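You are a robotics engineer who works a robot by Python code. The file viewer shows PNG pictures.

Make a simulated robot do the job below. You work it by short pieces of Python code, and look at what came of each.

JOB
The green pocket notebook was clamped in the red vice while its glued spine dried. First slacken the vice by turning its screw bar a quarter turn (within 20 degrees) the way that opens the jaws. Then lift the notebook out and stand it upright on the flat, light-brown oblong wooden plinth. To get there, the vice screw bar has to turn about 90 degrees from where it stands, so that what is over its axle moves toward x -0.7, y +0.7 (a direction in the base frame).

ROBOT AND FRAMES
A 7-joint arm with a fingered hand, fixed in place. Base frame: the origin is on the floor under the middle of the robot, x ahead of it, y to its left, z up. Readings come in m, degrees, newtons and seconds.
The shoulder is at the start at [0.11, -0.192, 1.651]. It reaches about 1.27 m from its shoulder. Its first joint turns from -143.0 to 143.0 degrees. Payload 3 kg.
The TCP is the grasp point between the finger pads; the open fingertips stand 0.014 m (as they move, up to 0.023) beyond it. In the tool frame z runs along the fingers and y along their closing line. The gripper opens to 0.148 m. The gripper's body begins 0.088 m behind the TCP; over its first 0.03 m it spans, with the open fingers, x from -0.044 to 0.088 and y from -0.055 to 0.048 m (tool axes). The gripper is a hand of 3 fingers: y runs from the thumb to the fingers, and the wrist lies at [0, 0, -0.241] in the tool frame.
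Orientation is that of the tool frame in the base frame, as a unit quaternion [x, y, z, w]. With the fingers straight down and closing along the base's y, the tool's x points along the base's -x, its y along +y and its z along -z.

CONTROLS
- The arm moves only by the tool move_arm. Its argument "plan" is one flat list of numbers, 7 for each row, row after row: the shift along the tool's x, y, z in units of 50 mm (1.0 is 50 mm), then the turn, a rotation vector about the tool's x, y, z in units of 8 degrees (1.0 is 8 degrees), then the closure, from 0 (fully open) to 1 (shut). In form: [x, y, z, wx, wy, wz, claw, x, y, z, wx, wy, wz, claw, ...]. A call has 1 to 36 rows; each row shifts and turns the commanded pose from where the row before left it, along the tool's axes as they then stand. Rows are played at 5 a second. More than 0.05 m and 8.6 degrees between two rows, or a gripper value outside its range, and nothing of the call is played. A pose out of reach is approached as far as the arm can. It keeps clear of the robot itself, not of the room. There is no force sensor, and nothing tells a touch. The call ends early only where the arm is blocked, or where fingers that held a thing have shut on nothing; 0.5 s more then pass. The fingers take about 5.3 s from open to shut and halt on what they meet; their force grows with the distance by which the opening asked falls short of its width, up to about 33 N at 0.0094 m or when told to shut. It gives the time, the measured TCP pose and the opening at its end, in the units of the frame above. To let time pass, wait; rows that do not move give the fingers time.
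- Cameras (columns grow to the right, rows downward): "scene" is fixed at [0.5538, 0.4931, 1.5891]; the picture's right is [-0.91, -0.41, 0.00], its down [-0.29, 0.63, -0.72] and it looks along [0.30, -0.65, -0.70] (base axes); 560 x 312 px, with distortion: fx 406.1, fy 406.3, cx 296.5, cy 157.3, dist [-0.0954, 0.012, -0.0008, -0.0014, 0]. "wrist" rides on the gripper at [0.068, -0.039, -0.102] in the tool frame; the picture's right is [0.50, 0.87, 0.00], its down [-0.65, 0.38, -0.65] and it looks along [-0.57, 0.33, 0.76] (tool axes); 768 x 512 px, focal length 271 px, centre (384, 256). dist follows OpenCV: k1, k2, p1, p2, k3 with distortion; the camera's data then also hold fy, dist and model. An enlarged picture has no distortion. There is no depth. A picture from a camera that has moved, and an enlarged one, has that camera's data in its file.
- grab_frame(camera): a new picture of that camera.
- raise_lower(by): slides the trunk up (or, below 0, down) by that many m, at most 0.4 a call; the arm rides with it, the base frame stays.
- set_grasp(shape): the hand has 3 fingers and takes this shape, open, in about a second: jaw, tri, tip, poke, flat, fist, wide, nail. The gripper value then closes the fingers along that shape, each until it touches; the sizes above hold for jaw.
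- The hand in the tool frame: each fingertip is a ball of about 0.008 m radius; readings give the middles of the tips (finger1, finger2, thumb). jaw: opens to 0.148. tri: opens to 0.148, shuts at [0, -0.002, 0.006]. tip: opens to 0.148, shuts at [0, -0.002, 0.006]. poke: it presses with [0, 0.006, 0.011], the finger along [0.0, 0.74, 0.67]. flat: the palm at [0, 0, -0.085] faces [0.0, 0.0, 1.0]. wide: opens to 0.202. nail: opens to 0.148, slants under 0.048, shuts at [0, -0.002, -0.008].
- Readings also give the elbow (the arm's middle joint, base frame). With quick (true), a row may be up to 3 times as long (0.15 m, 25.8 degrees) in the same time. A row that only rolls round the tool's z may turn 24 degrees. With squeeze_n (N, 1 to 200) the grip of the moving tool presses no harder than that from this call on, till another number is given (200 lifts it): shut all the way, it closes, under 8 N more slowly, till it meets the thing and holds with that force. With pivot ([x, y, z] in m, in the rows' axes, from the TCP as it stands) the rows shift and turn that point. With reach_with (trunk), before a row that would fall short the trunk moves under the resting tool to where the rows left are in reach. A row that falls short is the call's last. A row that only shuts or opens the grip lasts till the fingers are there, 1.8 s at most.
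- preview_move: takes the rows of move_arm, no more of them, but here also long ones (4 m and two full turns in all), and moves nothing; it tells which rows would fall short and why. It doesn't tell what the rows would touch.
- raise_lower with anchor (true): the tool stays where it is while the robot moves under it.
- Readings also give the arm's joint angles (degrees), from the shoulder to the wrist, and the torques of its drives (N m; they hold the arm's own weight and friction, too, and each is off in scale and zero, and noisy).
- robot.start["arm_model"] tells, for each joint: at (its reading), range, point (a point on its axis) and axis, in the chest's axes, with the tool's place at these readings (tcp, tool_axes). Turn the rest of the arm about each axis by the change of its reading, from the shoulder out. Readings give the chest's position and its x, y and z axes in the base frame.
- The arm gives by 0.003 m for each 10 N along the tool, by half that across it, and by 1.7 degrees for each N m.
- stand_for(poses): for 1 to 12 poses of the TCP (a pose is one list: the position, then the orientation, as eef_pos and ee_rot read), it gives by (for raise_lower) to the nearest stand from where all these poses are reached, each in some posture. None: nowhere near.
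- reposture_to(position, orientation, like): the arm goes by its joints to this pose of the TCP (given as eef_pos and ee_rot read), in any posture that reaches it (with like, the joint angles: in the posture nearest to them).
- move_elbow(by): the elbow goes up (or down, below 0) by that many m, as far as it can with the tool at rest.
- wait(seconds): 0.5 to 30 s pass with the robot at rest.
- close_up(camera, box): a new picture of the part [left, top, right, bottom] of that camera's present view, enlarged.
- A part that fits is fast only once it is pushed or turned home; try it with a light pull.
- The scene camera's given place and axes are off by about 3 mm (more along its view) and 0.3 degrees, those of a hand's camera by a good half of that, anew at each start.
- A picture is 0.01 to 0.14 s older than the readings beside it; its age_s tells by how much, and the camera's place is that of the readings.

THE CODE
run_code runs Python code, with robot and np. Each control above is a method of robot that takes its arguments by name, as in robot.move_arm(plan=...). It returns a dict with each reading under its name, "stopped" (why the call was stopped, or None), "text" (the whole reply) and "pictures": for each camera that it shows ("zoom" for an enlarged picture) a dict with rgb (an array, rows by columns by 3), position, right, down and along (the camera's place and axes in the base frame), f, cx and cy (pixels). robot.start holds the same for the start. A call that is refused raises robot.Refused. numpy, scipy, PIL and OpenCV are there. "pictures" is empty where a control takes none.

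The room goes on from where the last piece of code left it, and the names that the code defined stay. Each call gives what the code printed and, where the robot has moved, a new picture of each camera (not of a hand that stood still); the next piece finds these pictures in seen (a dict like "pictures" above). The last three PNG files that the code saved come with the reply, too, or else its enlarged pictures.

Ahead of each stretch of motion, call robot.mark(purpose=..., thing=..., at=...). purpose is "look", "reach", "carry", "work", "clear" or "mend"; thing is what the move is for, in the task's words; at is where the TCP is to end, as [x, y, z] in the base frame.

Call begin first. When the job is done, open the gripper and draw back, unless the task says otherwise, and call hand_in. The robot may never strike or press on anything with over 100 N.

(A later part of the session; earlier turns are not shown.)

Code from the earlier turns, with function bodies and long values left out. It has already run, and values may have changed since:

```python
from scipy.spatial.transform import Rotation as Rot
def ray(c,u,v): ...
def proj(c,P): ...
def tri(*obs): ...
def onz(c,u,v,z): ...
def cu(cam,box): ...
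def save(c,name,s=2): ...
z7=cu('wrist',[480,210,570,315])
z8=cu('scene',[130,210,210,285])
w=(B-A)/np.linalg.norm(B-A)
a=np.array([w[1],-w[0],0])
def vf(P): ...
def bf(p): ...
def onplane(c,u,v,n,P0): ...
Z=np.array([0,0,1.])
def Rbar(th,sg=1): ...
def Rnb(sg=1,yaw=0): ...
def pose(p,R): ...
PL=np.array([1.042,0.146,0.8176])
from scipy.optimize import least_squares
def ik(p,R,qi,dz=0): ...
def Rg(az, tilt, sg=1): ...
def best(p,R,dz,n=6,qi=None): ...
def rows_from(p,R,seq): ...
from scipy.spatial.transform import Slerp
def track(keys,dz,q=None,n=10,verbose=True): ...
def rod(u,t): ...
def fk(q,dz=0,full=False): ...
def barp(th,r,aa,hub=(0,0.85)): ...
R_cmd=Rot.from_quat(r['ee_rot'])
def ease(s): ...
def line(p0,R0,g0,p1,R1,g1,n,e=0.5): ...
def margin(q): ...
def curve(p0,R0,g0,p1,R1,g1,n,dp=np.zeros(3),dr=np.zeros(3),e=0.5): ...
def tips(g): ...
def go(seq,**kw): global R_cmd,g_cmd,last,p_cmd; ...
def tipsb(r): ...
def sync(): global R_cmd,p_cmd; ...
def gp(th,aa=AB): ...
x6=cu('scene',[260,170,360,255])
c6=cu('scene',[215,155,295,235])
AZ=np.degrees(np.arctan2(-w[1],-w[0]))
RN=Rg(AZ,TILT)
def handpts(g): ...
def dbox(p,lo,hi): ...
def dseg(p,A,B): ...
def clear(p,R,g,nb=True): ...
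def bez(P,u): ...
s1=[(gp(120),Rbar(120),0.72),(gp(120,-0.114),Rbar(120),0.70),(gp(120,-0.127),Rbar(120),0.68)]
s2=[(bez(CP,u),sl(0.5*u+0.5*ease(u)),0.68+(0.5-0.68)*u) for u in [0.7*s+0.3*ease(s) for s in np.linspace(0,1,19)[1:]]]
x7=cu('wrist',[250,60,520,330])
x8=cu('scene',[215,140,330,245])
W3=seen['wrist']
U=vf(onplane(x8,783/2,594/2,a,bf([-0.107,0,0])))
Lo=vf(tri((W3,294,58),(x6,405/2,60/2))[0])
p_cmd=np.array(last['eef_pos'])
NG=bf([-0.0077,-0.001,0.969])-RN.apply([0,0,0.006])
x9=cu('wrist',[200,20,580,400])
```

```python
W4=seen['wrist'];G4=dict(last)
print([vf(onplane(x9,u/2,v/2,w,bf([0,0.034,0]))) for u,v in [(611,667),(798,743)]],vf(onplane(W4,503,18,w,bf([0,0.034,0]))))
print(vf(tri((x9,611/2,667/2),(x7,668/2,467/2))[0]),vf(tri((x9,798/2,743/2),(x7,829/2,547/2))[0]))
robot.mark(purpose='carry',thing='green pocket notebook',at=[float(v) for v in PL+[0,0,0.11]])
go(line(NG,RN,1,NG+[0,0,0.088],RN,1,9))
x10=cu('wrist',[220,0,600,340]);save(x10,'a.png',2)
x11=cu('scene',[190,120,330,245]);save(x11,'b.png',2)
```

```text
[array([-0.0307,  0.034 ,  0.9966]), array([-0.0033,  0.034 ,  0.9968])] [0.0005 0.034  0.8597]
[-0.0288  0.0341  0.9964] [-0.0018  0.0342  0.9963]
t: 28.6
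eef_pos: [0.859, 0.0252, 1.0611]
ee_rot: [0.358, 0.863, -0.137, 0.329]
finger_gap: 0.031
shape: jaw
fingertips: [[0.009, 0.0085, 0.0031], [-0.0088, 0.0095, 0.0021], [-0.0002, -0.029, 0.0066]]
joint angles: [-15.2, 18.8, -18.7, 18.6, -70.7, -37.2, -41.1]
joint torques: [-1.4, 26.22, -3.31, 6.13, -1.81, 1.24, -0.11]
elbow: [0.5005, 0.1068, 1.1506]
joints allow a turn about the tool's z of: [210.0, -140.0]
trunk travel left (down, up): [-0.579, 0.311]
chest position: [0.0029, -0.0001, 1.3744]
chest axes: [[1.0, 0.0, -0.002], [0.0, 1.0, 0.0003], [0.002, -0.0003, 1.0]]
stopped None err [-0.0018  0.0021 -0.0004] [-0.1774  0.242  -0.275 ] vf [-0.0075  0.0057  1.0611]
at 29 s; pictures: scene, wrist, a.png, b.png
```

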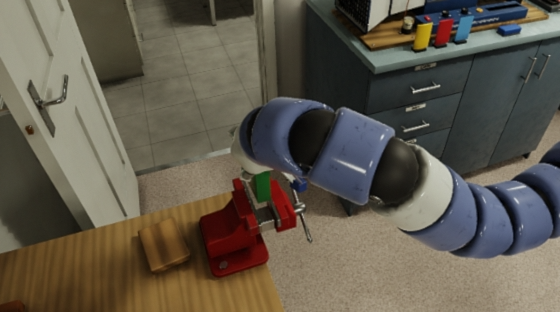

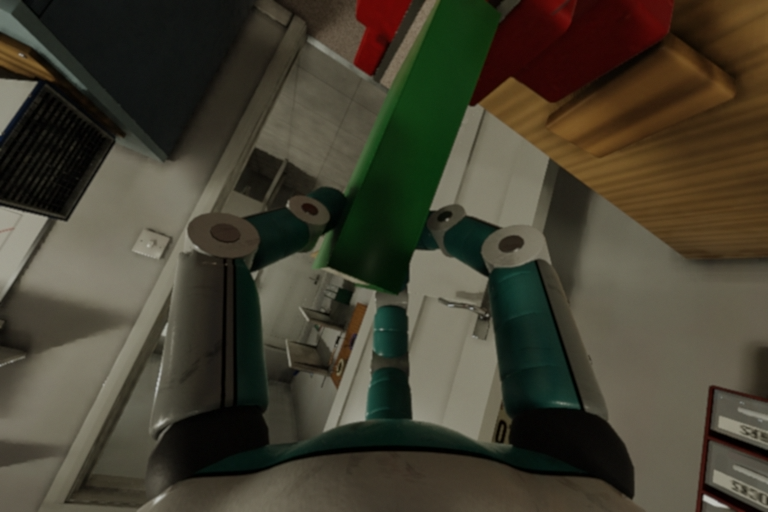

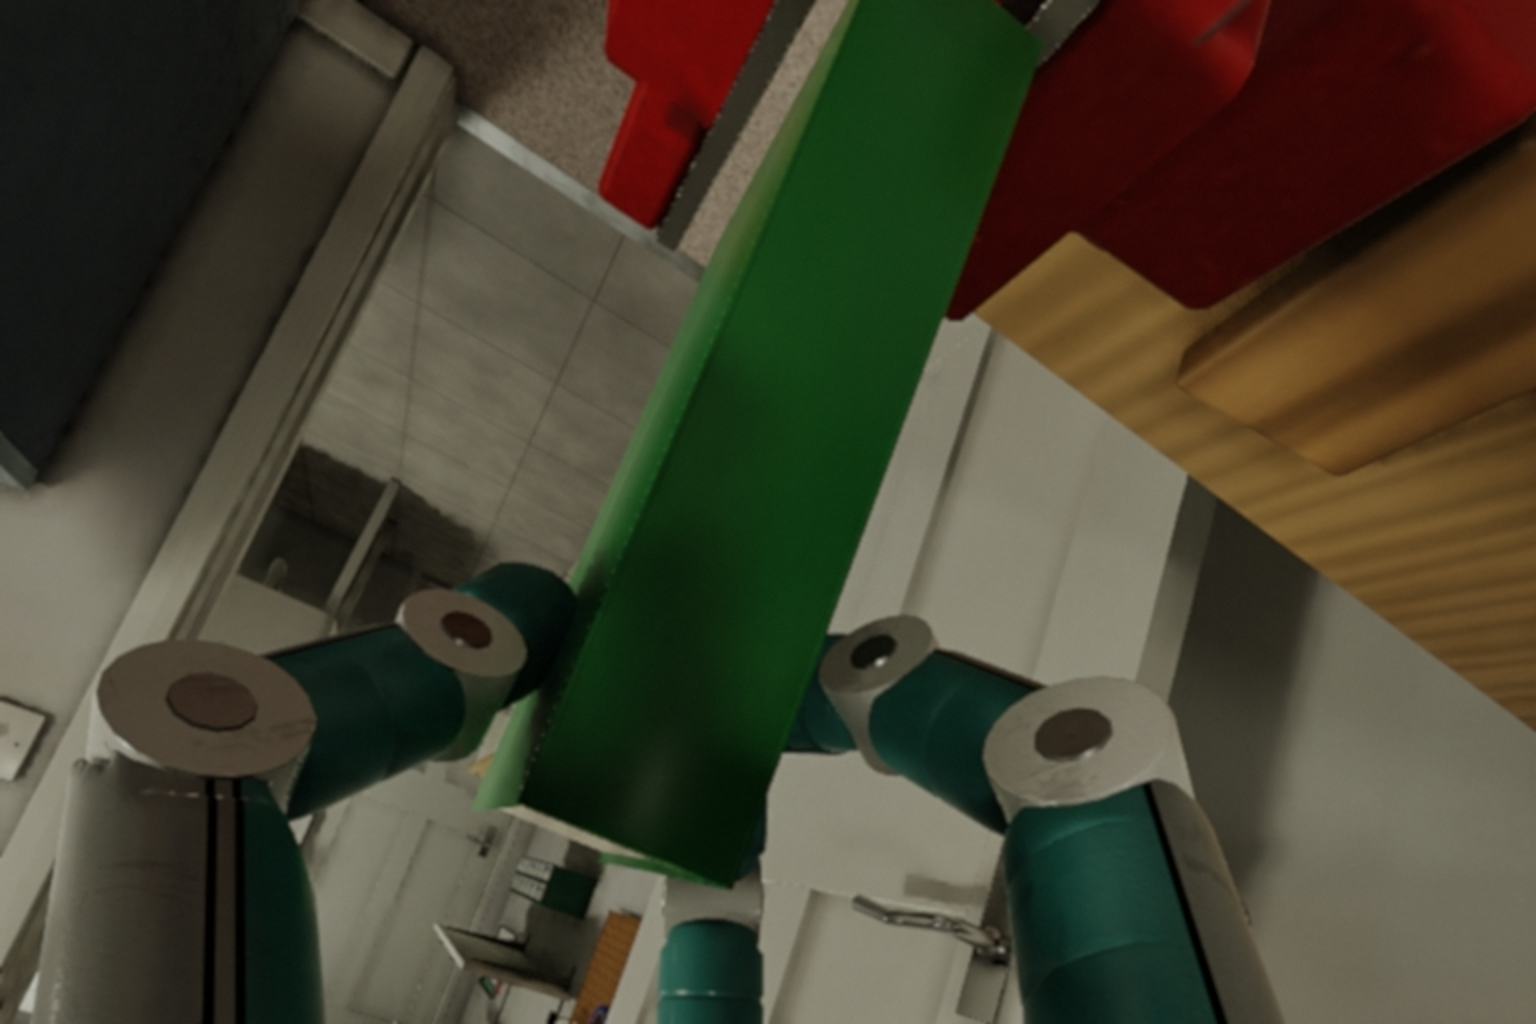

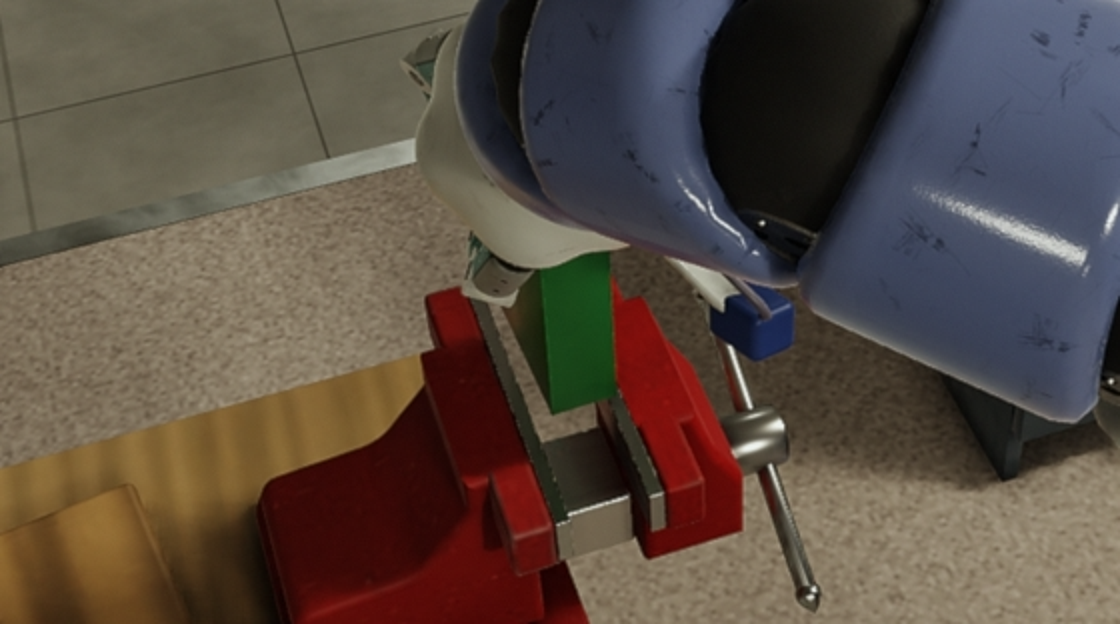

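```python
W5=seen['wrist']
TH,WD,HT=0.027,0.070,0.133
def corner(sa,sw,top,HT=HT): return np.array([sa*TH/2,sw*WD/2,HT if top else 0])
def fitnb(obs,p0,R0,fitH=False):
    def f(x):
        R=Rot.from_rotvec(x[3:6])*R0
        return np.concatenate([(proj(c,x[:3]+R.apply(corner(*k,HT=x[6])))-np.array(uv))*wt for c,k,uv,wt in obs]+[[(x[6]-HT)*(100 if fitH else 1e5)]])
    s=least_squares(f,np.r_[p0,0,0,0,HT]);R=Rot.from_rotvec(s.x[3:6])*R0
    print('base',s.x[:3],'vf',vf(s.x[:3]),'up',R.apply(Z),'tilt(deg, own axes)',np.degrees(R.inv().apply(Z)[:2]),'H',round(s.x[6],4),'res',s.fun.round(1))
    return s.x[:3],R
RV=Rot.from_matrix(np.stack([a,w,Z],1))
h=lambda u,v:(u/2,v/2)
print('standing');fitnb([(x7,(-1,1,1),h(668,467),1),(x7,(1,1,1),h(829,547),1),(x7,(-1,-1,1),h(573,560),1),(x7,(1,-1,1),h(690,622),1),(W3,(1,1,0),(467,24),2)],bf([-0.015,0,0.863]),RV,True)
print('gripped');fitnb([(x9,(-1,1,1),h(611,667),1),(x9,(1,1,1),h(798,743),1),(x9,(-1,-1,1),h(564,674),1),(x9,(1,-1,1),h(678,723),1),(W4,(1,1,0),(503,18),1.3)],bf([-0.015,0,0.863]),RV,True)
ob=[(x10,(-1,1,1),h(521,804),1),(x10,(1,1,1),h(732,887),1),(x10,(-1,-1,1),h(473,808),1),(x10,(1,-1,1),h(600,861),1),(x10,(1,1,0),h(1041,42),1)]
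print('lifted');pN,RNb=fitnb(ob,bf([-0.015,0,0.95]),RV,True)
print('scene pred',proj(x11,pN+RNb.apply(corner(1,1,0)))*2,proj(x11,pN+RNb.apply(corner(-1,1,0)))*2, vf(tri((x10,1041/2,21),(x11,276,206.5))[0]))
x12=cu('wrist',[530,10,760,170]);save(x12,'a.png',2)
```

```text
standing
base [0.8585 0.0166 0.8623] vf [-0.0139  0.      0.8623] up [ 0.0151 -0.0079  0.9999] tilt(deg, own axes) [-0.2975  0.9289] H 0.1325 res [ 0.1 -0.8 -0.1  0.8 -0.   1.9 -0.1 -1.8  0.1  0.  -0.1]
gripped
base [0.8597 0.0182 0.8623] vf [-0.012   0.0002  0.8623] up [-0.0107 -0.0224  0.9997] tilt(deg, own axes) [1.3615 0.4053] H 0.1342 res [ 0.  -0.4 -0.   0.5  0.1  0.7 -0.1 -0.8 -0.  -0.   0.1]
lifted
base [0.8571 0.0196 0.9503] vf [-0.0128  0.0031  0.9503] up [ 0.003  -0.0259  0.9997] tilt(deg, own axes) [0.9787 1.1303] H 0.1332 res [ 0.2 -0.6 -0.2  0.7 -0.2  0.5  0.2 -0.6 -0.1 -0.   0. ]
scene pred [545.2723 422.5786] [607.5657 403.0882] [-0.0037  0.0437  0.9607]
at 29 s; pictures: a.png
```

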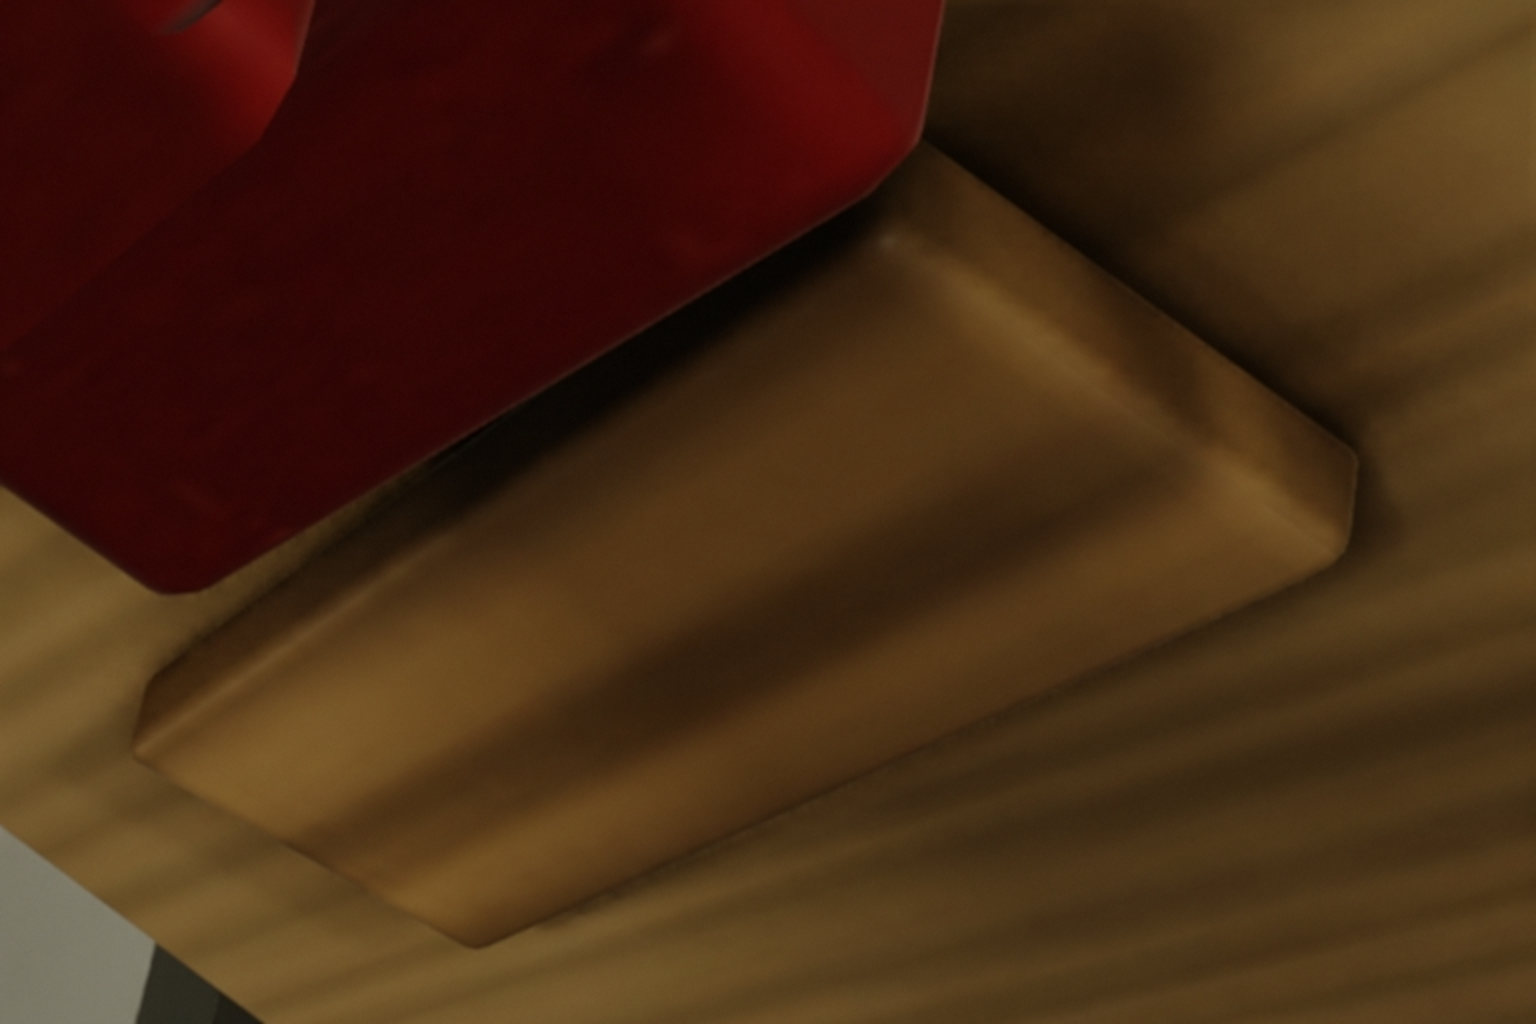

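```python
cs=[]
for (u,v),(us,vs) in [((478,948),(301,180)),((133,755),(600,60)),((888,243),(725,357)),((1342,555),(408,503))]:
    P,e=tri((x12,u/2,v/2),(z8,us/2,vs/2));cs.append(P);print(P,e,onz(x12,u/2,v/2,0.8176))
print(tri((x12,239,474),(z7,465/2,1008/2)),tri((x12,671,277.5),(z7,965/2,890/2)))
print(np.mean(cs,0))
pT=np.array(last['eef_pos']);RT=Rot.from_quat(last['ee_rot'])
nb_p=RT.inv().apply(pN-pT);nb_R=RT.inv()*RNb
def place(base,az,frac=1.0):
    Ry=Rot.from_euler('z',az-AZ,degrees=True)
    up=(RT*nb_R).apply(Z);fix=Rot.from_rotvec(np.cross(up,Z)*frac)
    R=Ry*fix*RT
    return np.array(base)-R.apply(nb_p),R
for az in (-10,0,5,10):
  for m in (0,0.01,0.02):
    p1,R1=place(PL+[m,m*.3,0.0],az)
    print(az,m,robot.preview_move(plan=rows_from(pT,RT,line(pT,RT,1,p1+[0,0,0.1],R1,1,12)+[(p1+[0,0,0.05],R1,1),(p1,R1,1)]))['text'].split('\n')[0][:100])
```

```text
[1.1115 0.1488 0.8209] [0.0012, 0.0012] [1.1143 0.15   0.8176]
[1.0582 0.0801 0.8235] [0.0011, 0.0011] [1.0635 0.0806 0.8176]
[0.9653 0.1489 0.8255] [0.0006, 0.0006] [0.971  0.151  0.8176]
[1.0181 0.2177 0.8208] [0.0004, 0.0004] [1.0208 0.2193 0.8176]
(array([1.1135, 0.1495, 0.8161]), [0.0018, 0.0018]) (array([1.0192, 0.2186, 0.817 ]), [0.0016, 0.0016])
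[1.0383 0.1489 0.8227]
-10 0 every row is in reach
-10 0.01 would fall short: row 14 (row 14: the arm can't take that pose from this posture; short by 0.038 m a
-10 0.02 would fall short: row 12, 13, 14 (row 12: the arm can't take that pose from this posture; short by 0
0 0 every row is in reach
0 0.01 every row is in reach
0 0.02 would fall short: row 14 (row 14: the arm can't take that pose from this posture; short by 0.006 m a
5 0 every row is in reach
5 0.01 every row is in reach
5 0.02 every row is in reach
10 0 every row is in reach
10 0.01 every row is in reach
10 0.02 every row is in reach
at 29 s; pictures: scene, wrist
```

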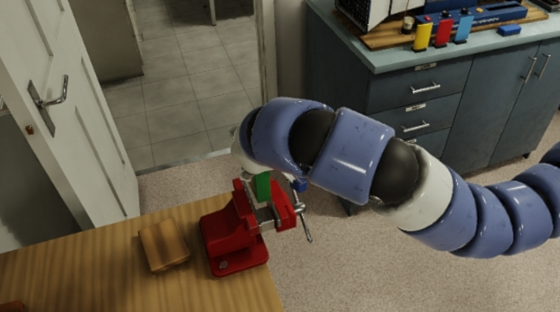

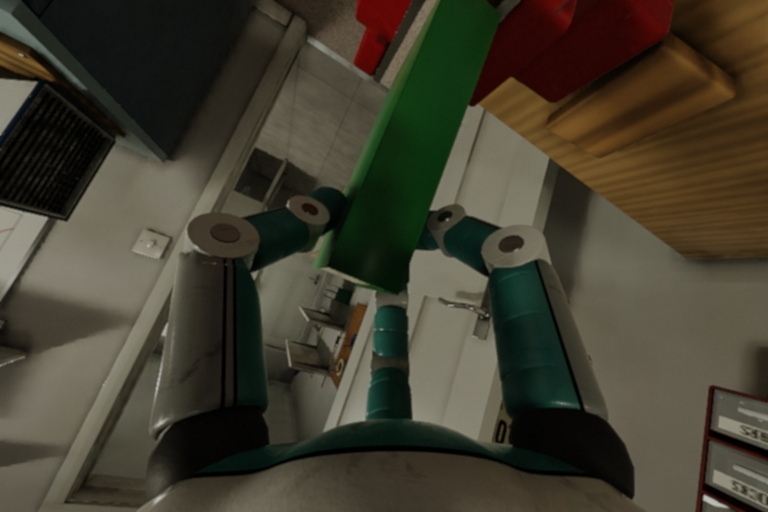

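```python
sync()
PL=np.array([1.041,0.149,0.818]);AZP=4
pP,RP=place(PL,AZP,0.6)
pA=pP+[0,0,0.022]
CP=[p_cmd,p_cmd+(pA-p_cmd)*[0.6,0.6,0]+[0,0,0.005],pA+[0,0,0.115],pA]
sl=Slerp([0,1],Rot.concatenate([R_cmd,RP]))
seq=[(bez(CP,u),sl(min(1,ease(min(1,u/0.9))*0.5+0.5*min(1,u/0.9))),1.0) for u in [0.3*s+0.7*ease(s) for s in np.linspace(0,1,21)[1:]]]
def nbclear(p,R):
    m=9
    for sa in (-1,1):
        for sw in (-1,0,1):
            v=vf(p+R.apply(nb_p+nb_R.apply(corner(sa,sw,0))))
            m=min(m,dbox(v,[-0.067,-0.072,0.8],[0.05,0.072,0.927]),dbox(v,[-0.086,-0.05,0.8],[0.125,0.05,0.895]))
    return round(float(m),3)
cl=[nbclear(p,R) for p,R,g in seq];print(cl,min(clear(p,R,0.8,False) for p,R,g in seq))
if min(cl)>0.015:
    robot.mark(purpose='carry',thing='green pocket notebook',at=[float(v) for v in pP])
    go(seq)
    x13=cu('wrist',[220,0,600,340]);save(x13,'a.png',2)
    x14=cu('scene',[115,165,225,285]);save(x14,'b.png',3)
```

```text
[0.023, 0.023, 0.024, 0.024, 0.024, 0.025, 0.031, 0.042, 0.05, 0.045, 0.039, 0.035, 0.034, 0.035, 0.04, 0.044, 0.046, 0.047, 0.048, 0.048] (0.054, 'jaws')
t: 33.2
eef_pos: [1.0405, 0.1533, 0.949]
ee_rot: [-0.038, 0.931, 0.009, 0.363]
finger_gap: 0.0309
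shape: jaw
fingertips: [[0.009, 0.0085, 0.0031], [-0.0088, 0.0095, 0.0021], [-0.0002, -0.029, 0.0066]]
joint angles: [0.7, 25.8, -17.7, 3.0, -31.7, -18.5, -53.5]
joint torques: [-1.77, 29.9, -2.47, 11.53, -1.11, 1.35, -0.06]
elbow: [0.6204, 0.011, 1.1872]
joints allow a turn about the tool's z of: [240.0, -130.0]
trunk travel left (down, up): [-0.579, 0.311]
chest position: [0.0039, -0.0016, 1.3749]
chest axes: [[1.0, 0.0, -0.0025], [0.0, 1.0, 0.0005], [0.0025, -0.0005, 1.0]]
stopped None err [ 0.0039 -0.0018 -0.0017] [-0.0674 -0.1174 -0.0924] vf [ 0.2116 -0.0305  0.949 ]
at 33 s; pictures: scene, wrist, a.png, b.png
```

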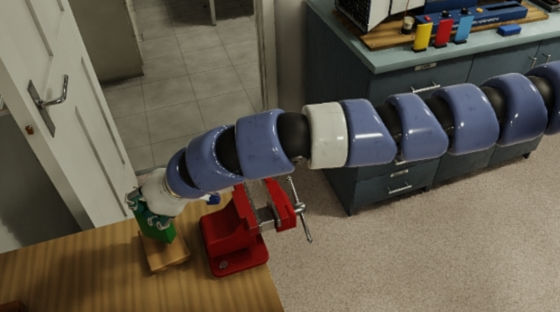

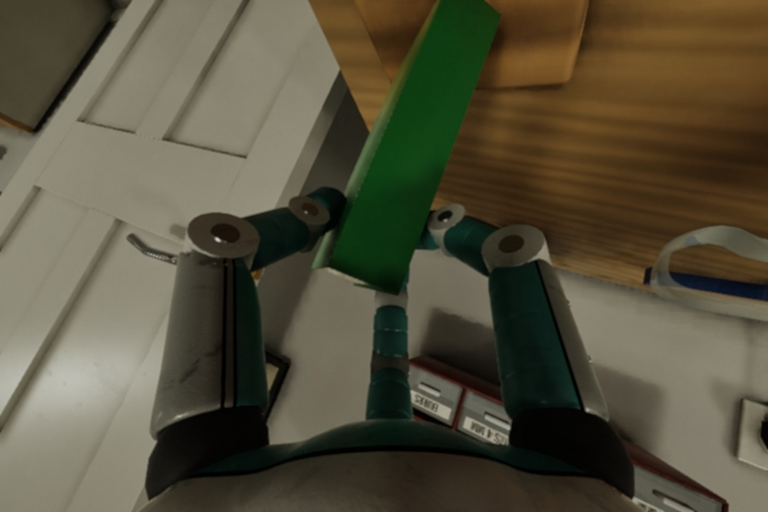

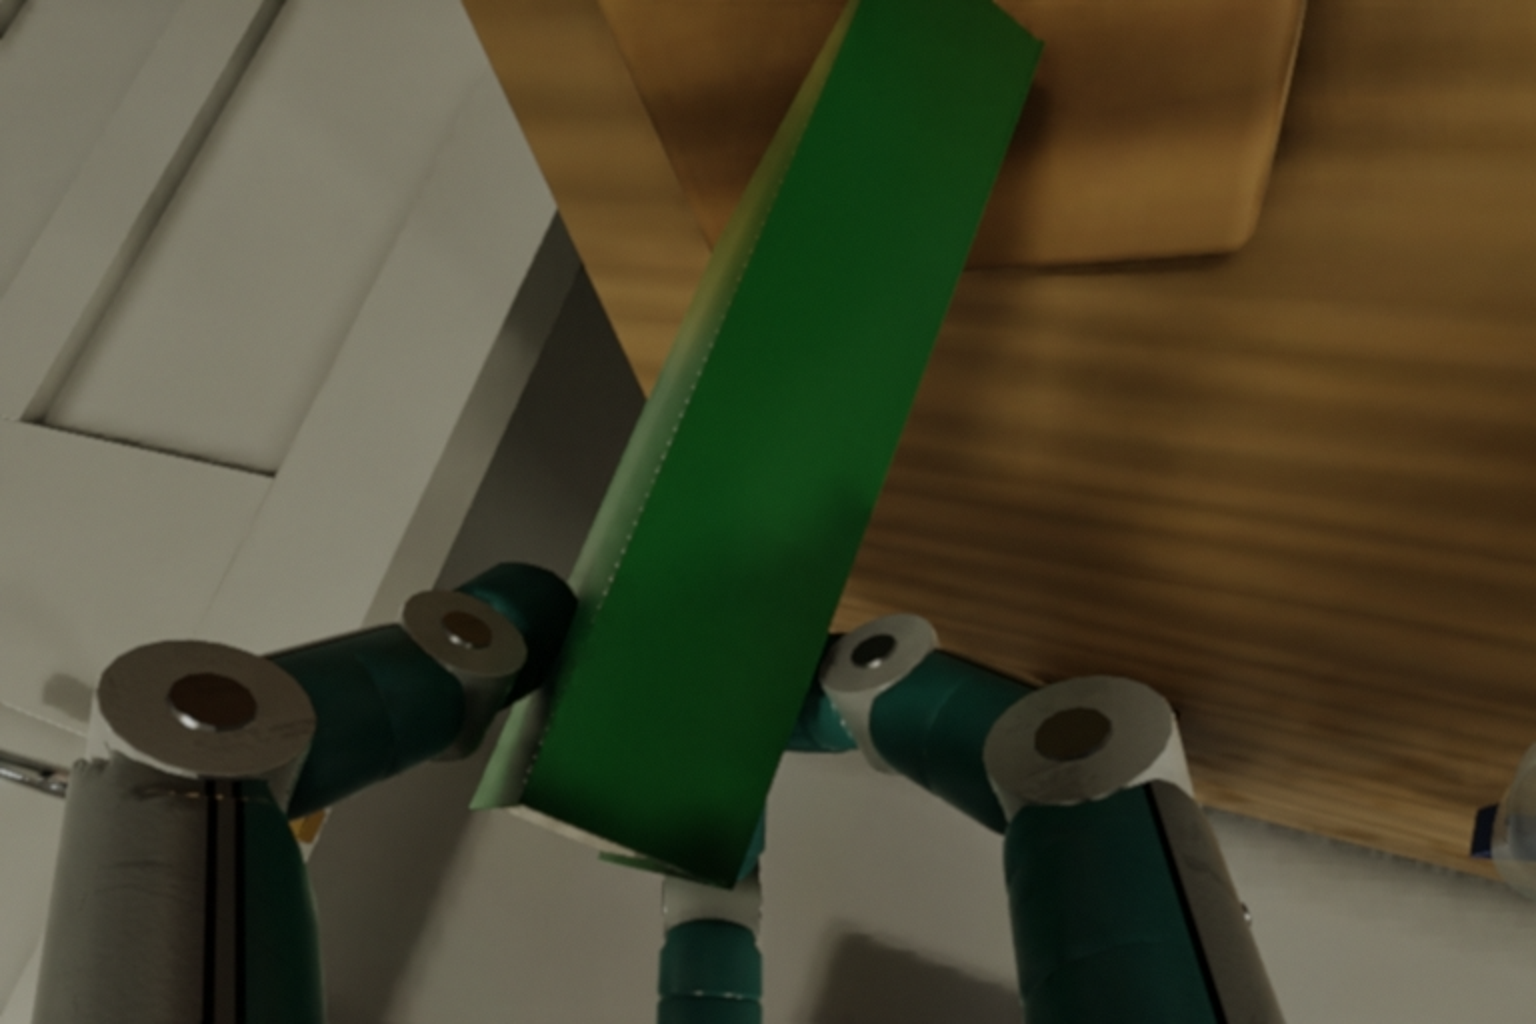

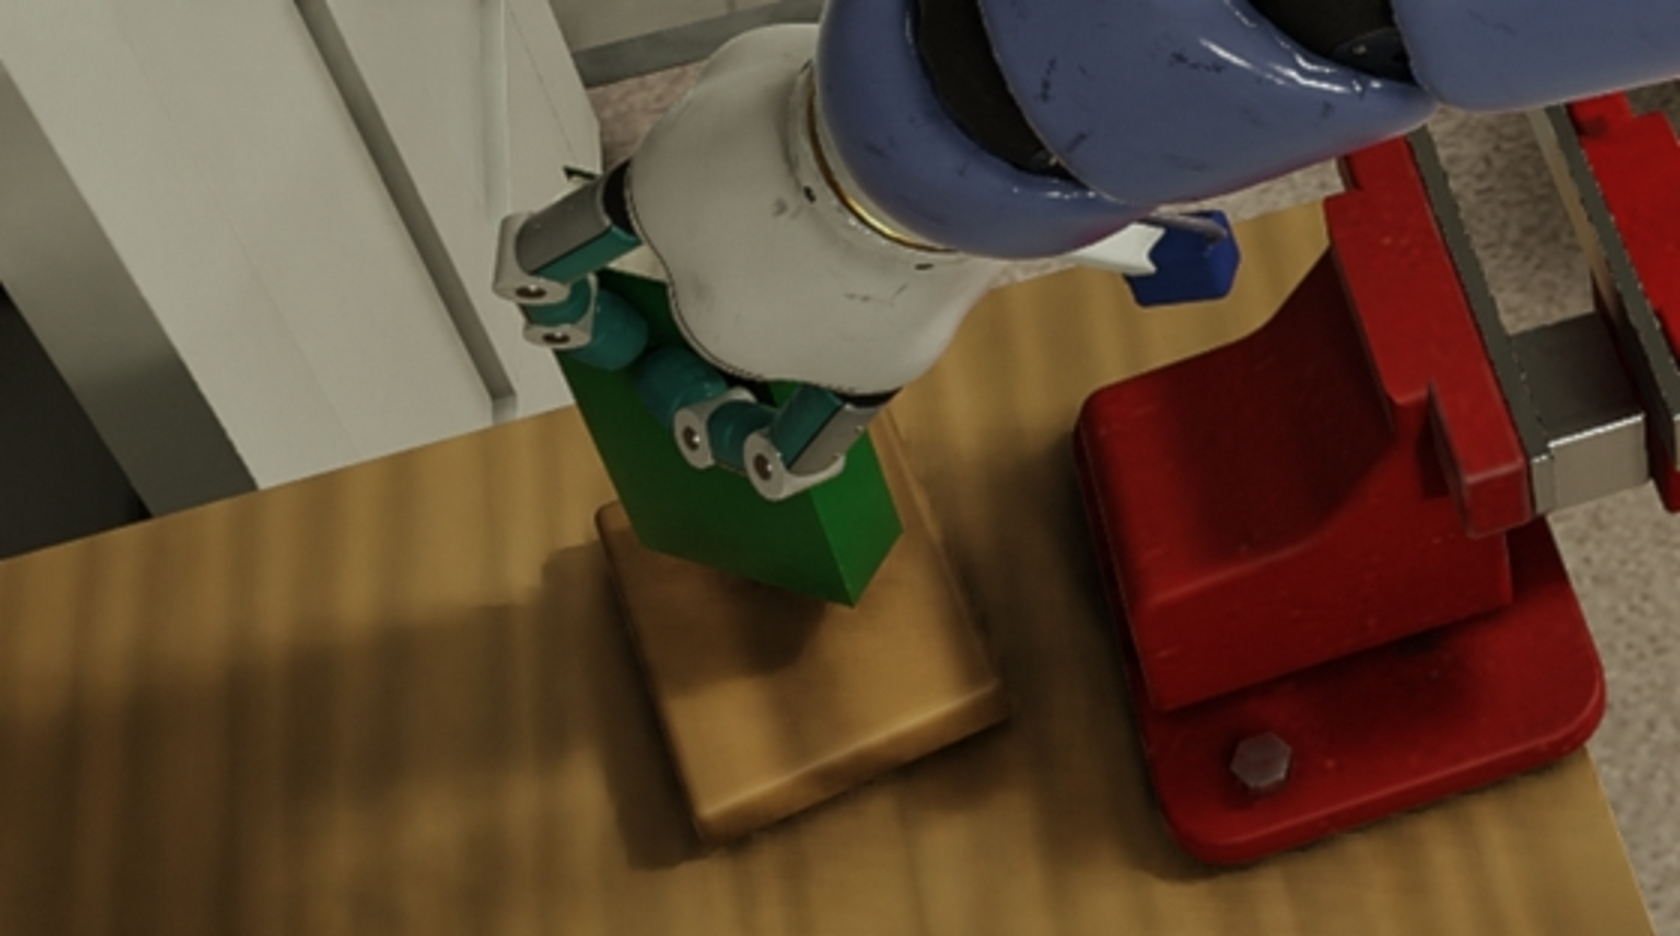

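```python
t3=lambda u,v:(u/3,v/3)
Pb,e=tri((x13,1044/2,42/2),(x14,*t3(855,607)));print('nb corner',Pb,e)
Pp,e=tri((x13,1247/2,250/2),(x14,*t3(699,823)));print('plinth corner',Pp,e)
print('plinth corner wrist-wrist',tri((x13,1247/2,250/2),(x12,671,277.5)),tri((x13,1247/2,250/2),(z7,965/2,890/2)))
ob=[(x13,(-1,1,1),h(521,804),1),(x13,(1,1,1),h(733,888),1),(x13,(-1,-1,1),h(470,808),1),(x13,(1,-1,1),h(598,860),1),(x13,(1,1,0),h(1044,42),1)]
pT=np.array(last['eef_pos']);RT2=Rot.from_quat(last['ee_rot'])
pN2,RN2=fitnb(ob,pT+RT2.apply(nb_p),RT2*nb_R)
for k,uv in [((1,1,0),(855,607)),((-1,1,0),(903,531)),((1,-1,0),(640,545)),((-1,-1,1),(564,167))]:
    print(k,proj(x14,pN2+RN2.apply(corner(*k)))*3,uv)
for zz in (0.838,0.842): print([onz(x14,*t3(*uv),zz) for uv in [(855,607),(903,531),(640,545)]])
```

```text
nb corner [1.0064 0.154  0.8438] [0.0008, 0.0008]
plinth corner [1.0175 0.2186 0.8205] [0.0001, 0.0001]
plinth corner wrist-wrist (array([1.0161, 0.217 , 0.8224]), [0.0001, 0.0001]) (array([1.0215, 0.2244, 0.8118]), [0.0008, 0.0008])
base [1.0442 0.1457 0.8395] vf [ 0.209  -0.0385  0.8395] up [ 0.0062 -0.0046  1.    ] tilt(deg, own axes) [0.2999 0.3239] H 0.133 res [ 0.3 -0.6 -0.2  0.7 -0.   0.1  0.1 -0.2 -0.1 -0.1 -0. ]
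(1, 1, 0) [853.383  618.1881] (855, 607)
(-1, 1, 0) [901.5856 543.1573] (903, 531)
(1, -1, 0) [641.0039 556.1178] (640, 545)
(-1, -1, 1) [564.7516 184.4365] (564, 167)
[array([1.0108, 0.1511, 0.838 ]), array([1.0141, 0.1239, 0.838 ]), array([1.0812, 0.1596, 0.838 ])]
[array([1.0084, 0.153 , 0.842 ]), array([1.0117, 0.1259, 0.842 ]), array([1.0784, 0.1613, 0.842 ])]
at 33 s; pictures: none, as the robot has not moved
```

```python
tq0=np.array(last['joint torques']);z0=np.array(last['eef_pos'])
tgt=p_cmd+[-0.003,0.0025,-0.023]
robot.mark(purpose='carry',thing='green pocket notebook',at=[float(v) for v in z0+[-0.003,0.0025,-0.023]])
go(line(p_cmd,R_cmd,1,tgt,R_cmd,1,6,0.8))
print(np.array(last['eef_pos'])-z0,np.array(last['joint torques'])-tq0)
x15=cu('wrist',[220,0,600,340]);save(x15,'a.png',2)
x16=cu('scene',[115,165,225,285]);save(x16,'b.png',3)
```

```text
t: 34.6
eef_pos: [1.0366, 0.156, 0.9308]
ee_rot: [-0.038, 0.931, 0.008, 0.364]
finger_gap: 0.0309
shape: jaw
fingertips: [[0.009, 0.0085, 0.0031], [-0.0088, 0.0095, 0.0021], [-0.0002, -0.029, 0.0066]]
joint angles: [-0.3, 25.3, -17.1, 2.9, -32.9, -18.0, -52.6]
joint torques: [-1.96, 14.9, -2.13, -3.13, -0.29, -1.86, -0.01]
elbow: [0.6153, 0.0108, 1.1761]
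joints allow a turn about the tool's z of: [240.0, -130.0]
trunk travel left (down, up): [-0.579, 0.311]
chest position: [0.0034, -0.0017, 1.375]
chest axes: [[1.0, 0.0, -0.0021], [0.0, 1.0, 0.0005], [0.0021, -0.0005, 1.0]]
stopped None err [ 0.003  -0.0016  0.0031] [ 0.0436 -0.2198 -0.1349] vf [ 0.2108 -0.0258  0.9308]
[-0.0039  0.0027 -0.0182] [ -0.19 -15.     0.34 -14.66   0.82  -3.21   0.05]
at 35 s; pictures: scene, wrist, a.png, b.png
```

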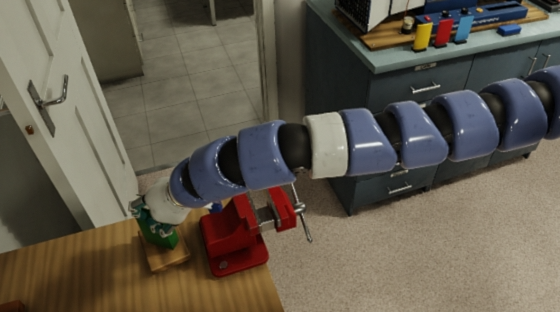

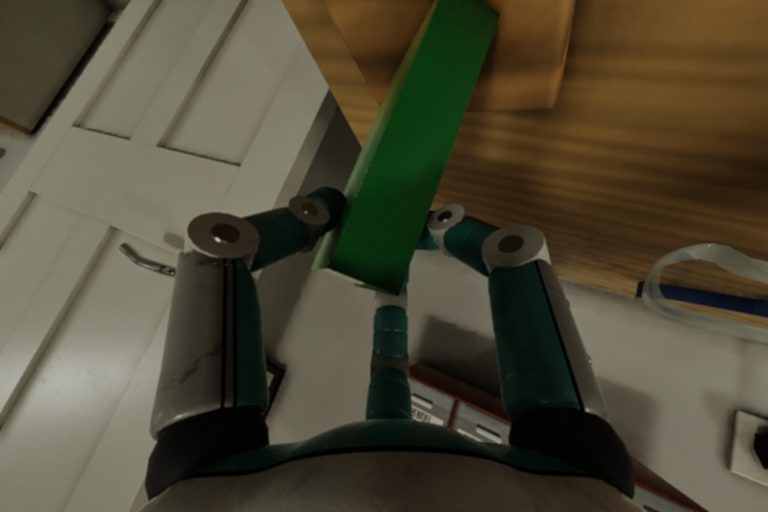

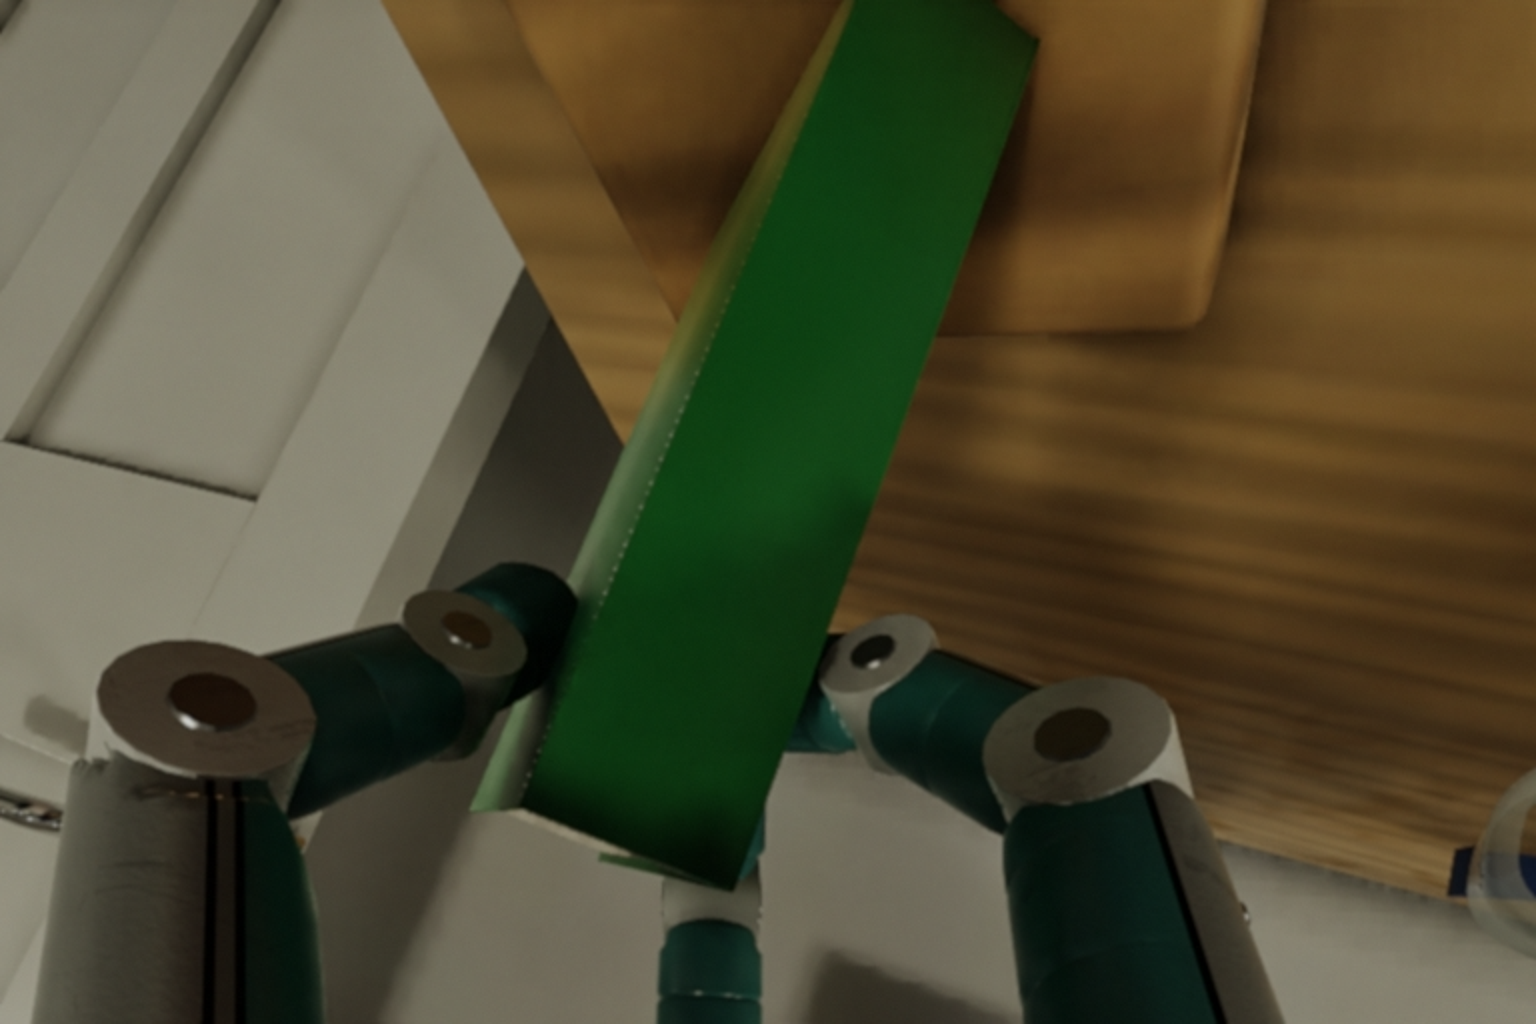

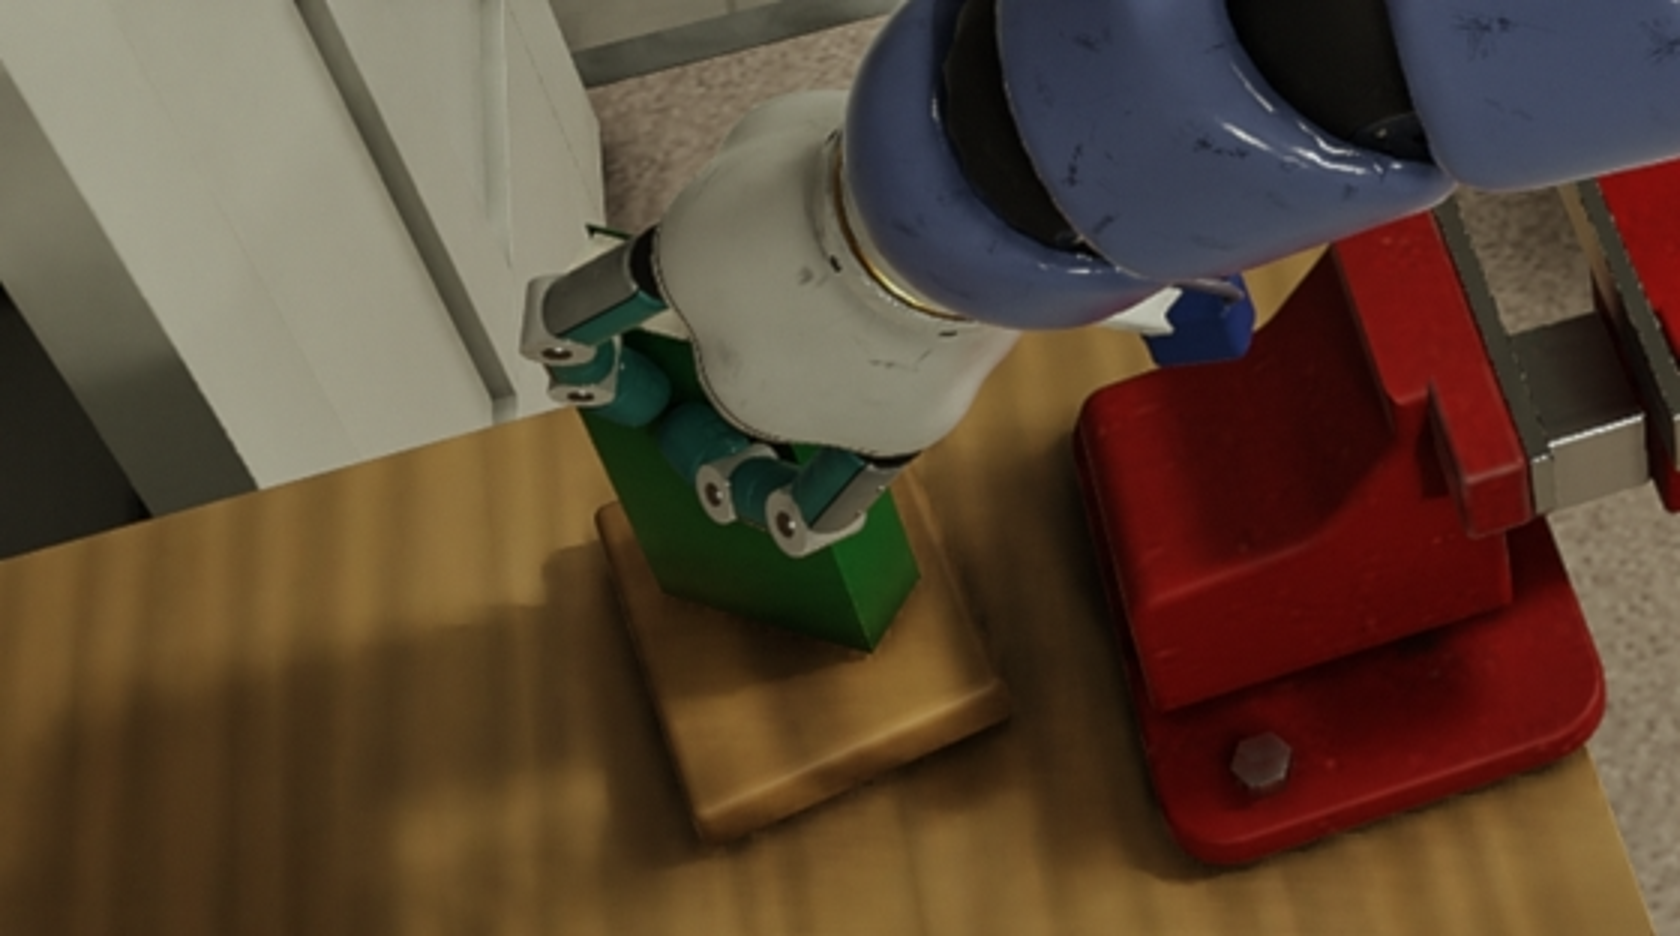

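```python
pe=p_cmd+[0,0,0.003]
pR=pe-R_cmd.apply([0,0,0.14])+[0,0,0.035]
robot.mark(purpose='clear',thing='green pocket notebook',at=[float(v) for v in pR])
go([(pe,R_cmd,1.0),(pe,R_cmd,0.5)])
x17=cu('scene',[115,165,225,285]);save(x17,'b.png',2)
```

```text
t: 36.0
eef_pos: [1.0368, 0.1563, 0.9309]
ee_rot: [-0.037, 0.931, 0.008, 0.362]
finger_gap: 0.0743
shape: jaw
fingertips: [[0.0378, 0.0216, 0.0062], [-0.0389, 0.0228, 0.0049], [-0.0002, -0.0465, 0.0065]]
joint angles: [-0.4, 25.4, -17.1, 2.9, -32.8, -18.0, -52.6]
joint torques: [-1.2, 24.75, -2.66, 6.2, -0.87, 0.47, -0.13]
elbow: [0.6136, 0.012, 1.1768]
joints allow a turn about the tool's z of: [240.0, -130.0]
trunk travel left (down, up): [-0.579, 0.311]
chest position: [0.0037, -0.0016, 1.3749]
chest axes: [[1.0, 0.0, -0.0023], [0.0, 1.0, 0.0005], [0.0023, -0.0005, 1.0]]
stopped None err [ 0.0032 -0.0013  0.0002] [ 0.0766 -0.0075 -0.0262] vf [ 0.2111 -0.0257  0.9309]
at 36 s; pictures: scene, wrist, b.png
```

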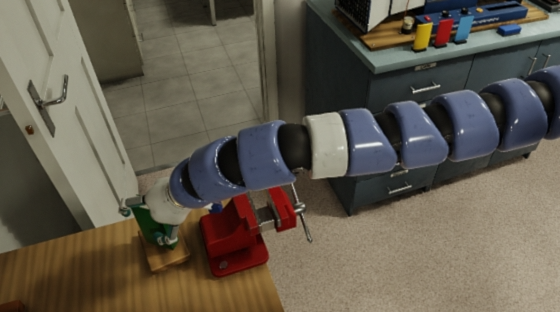

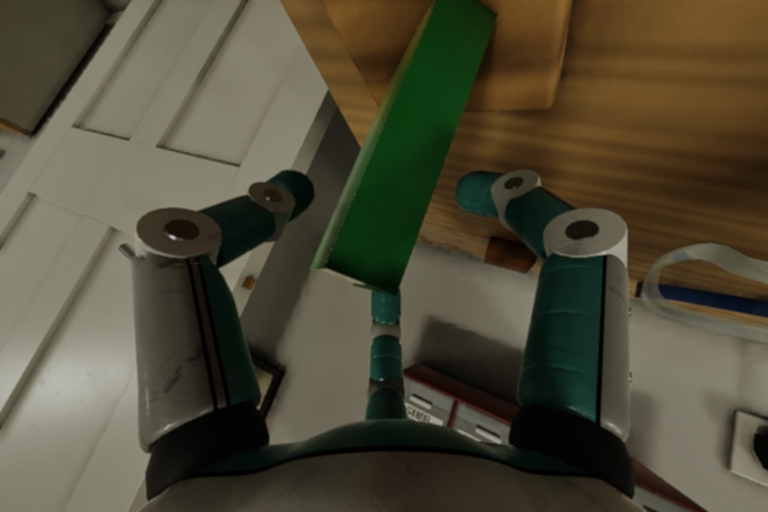

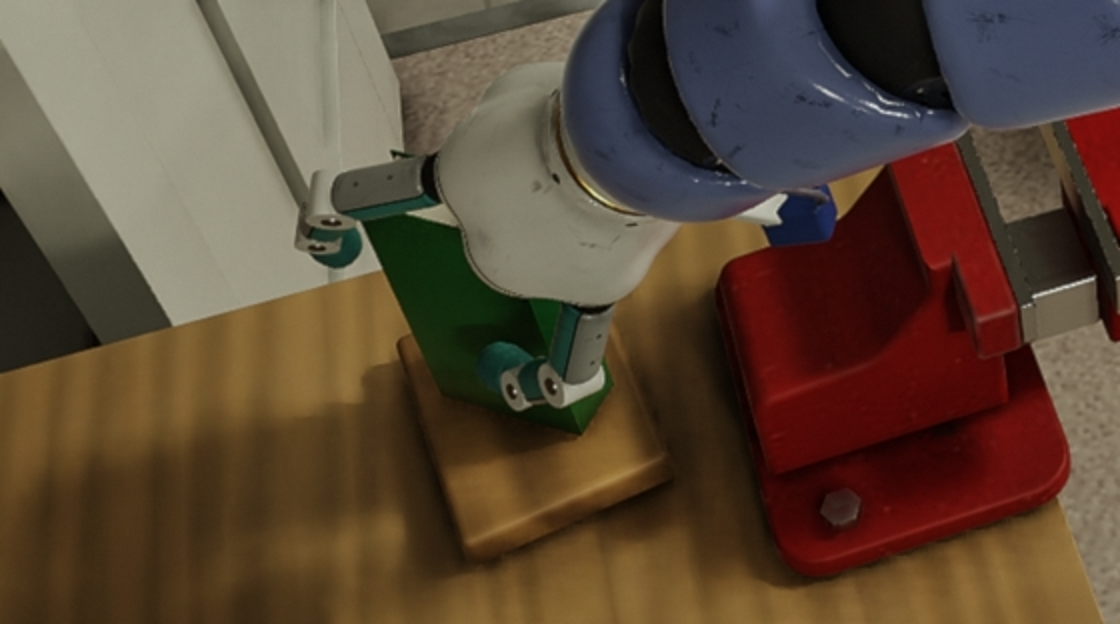

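```python
pR=pe-R_cmd.apply([0,0,0.16])+[0,0,0.04]
robot.mark(purpose='clear',thing='green pocket notebook',at=[float(v) for v in pR])
go(line(p_cmd,R_cmd,0.48,pR,R_cmd,0.0,13,0.7))
x18=cu('scene',[110,160,330,285]);save(x18,'a.png',3)
x19=cu('scene',[265,165,335,255]);save(x19,'b.png',2)
print(proj(x19,bf([-0.1075,0.069,0.813]))*2,proj(x19,bf([-0.1057,-0.0683,0.8824]))*2)
```

```text
t: 39.2
eef_pos: [0.9274, 0.1519, 1.0888]
ee_rot: [-0.037, 0.931, 0.007, 0.364]
finger_gap: 0.1475
shape: jaw
fingertips: [[0.0705, 0.041, 0.0066], [-0.071, 0.041, 0.0064], [-0.0007, -0.0818, 0.0058]]
joint angles: [4.1, 18.8, -30.0, 16.3, -52.4, -29.7, -75.5]
joint torques: [-1.99, 20.61, -6.31, 4.51, -0.55, 0.68, -0.05]
elbow: [0.5093, 0.0593, 1.1839]
joints allow a turn about the tool's z of: [250.0, -100.0]
trunk travel left (down, up): [-0.579, 0.311]
chest position: [0.003, 0.0, 1.3762]
chest axes: [[1.0, 0.0001, -0.0019], [-0.0001, 1.0, 0.0004], [0.0019, -0.0004, 1.0]]
stopped None err [0.0016 0.0012 0.0001] [ 0.1917 -0.2166 -0.0697] vf [0.1301 0.0479 1.0888]
[626.4849 523.9455] [479.2142  94.3075]
at 39 s; pictures: scene, wrist, a.png, b.png
```

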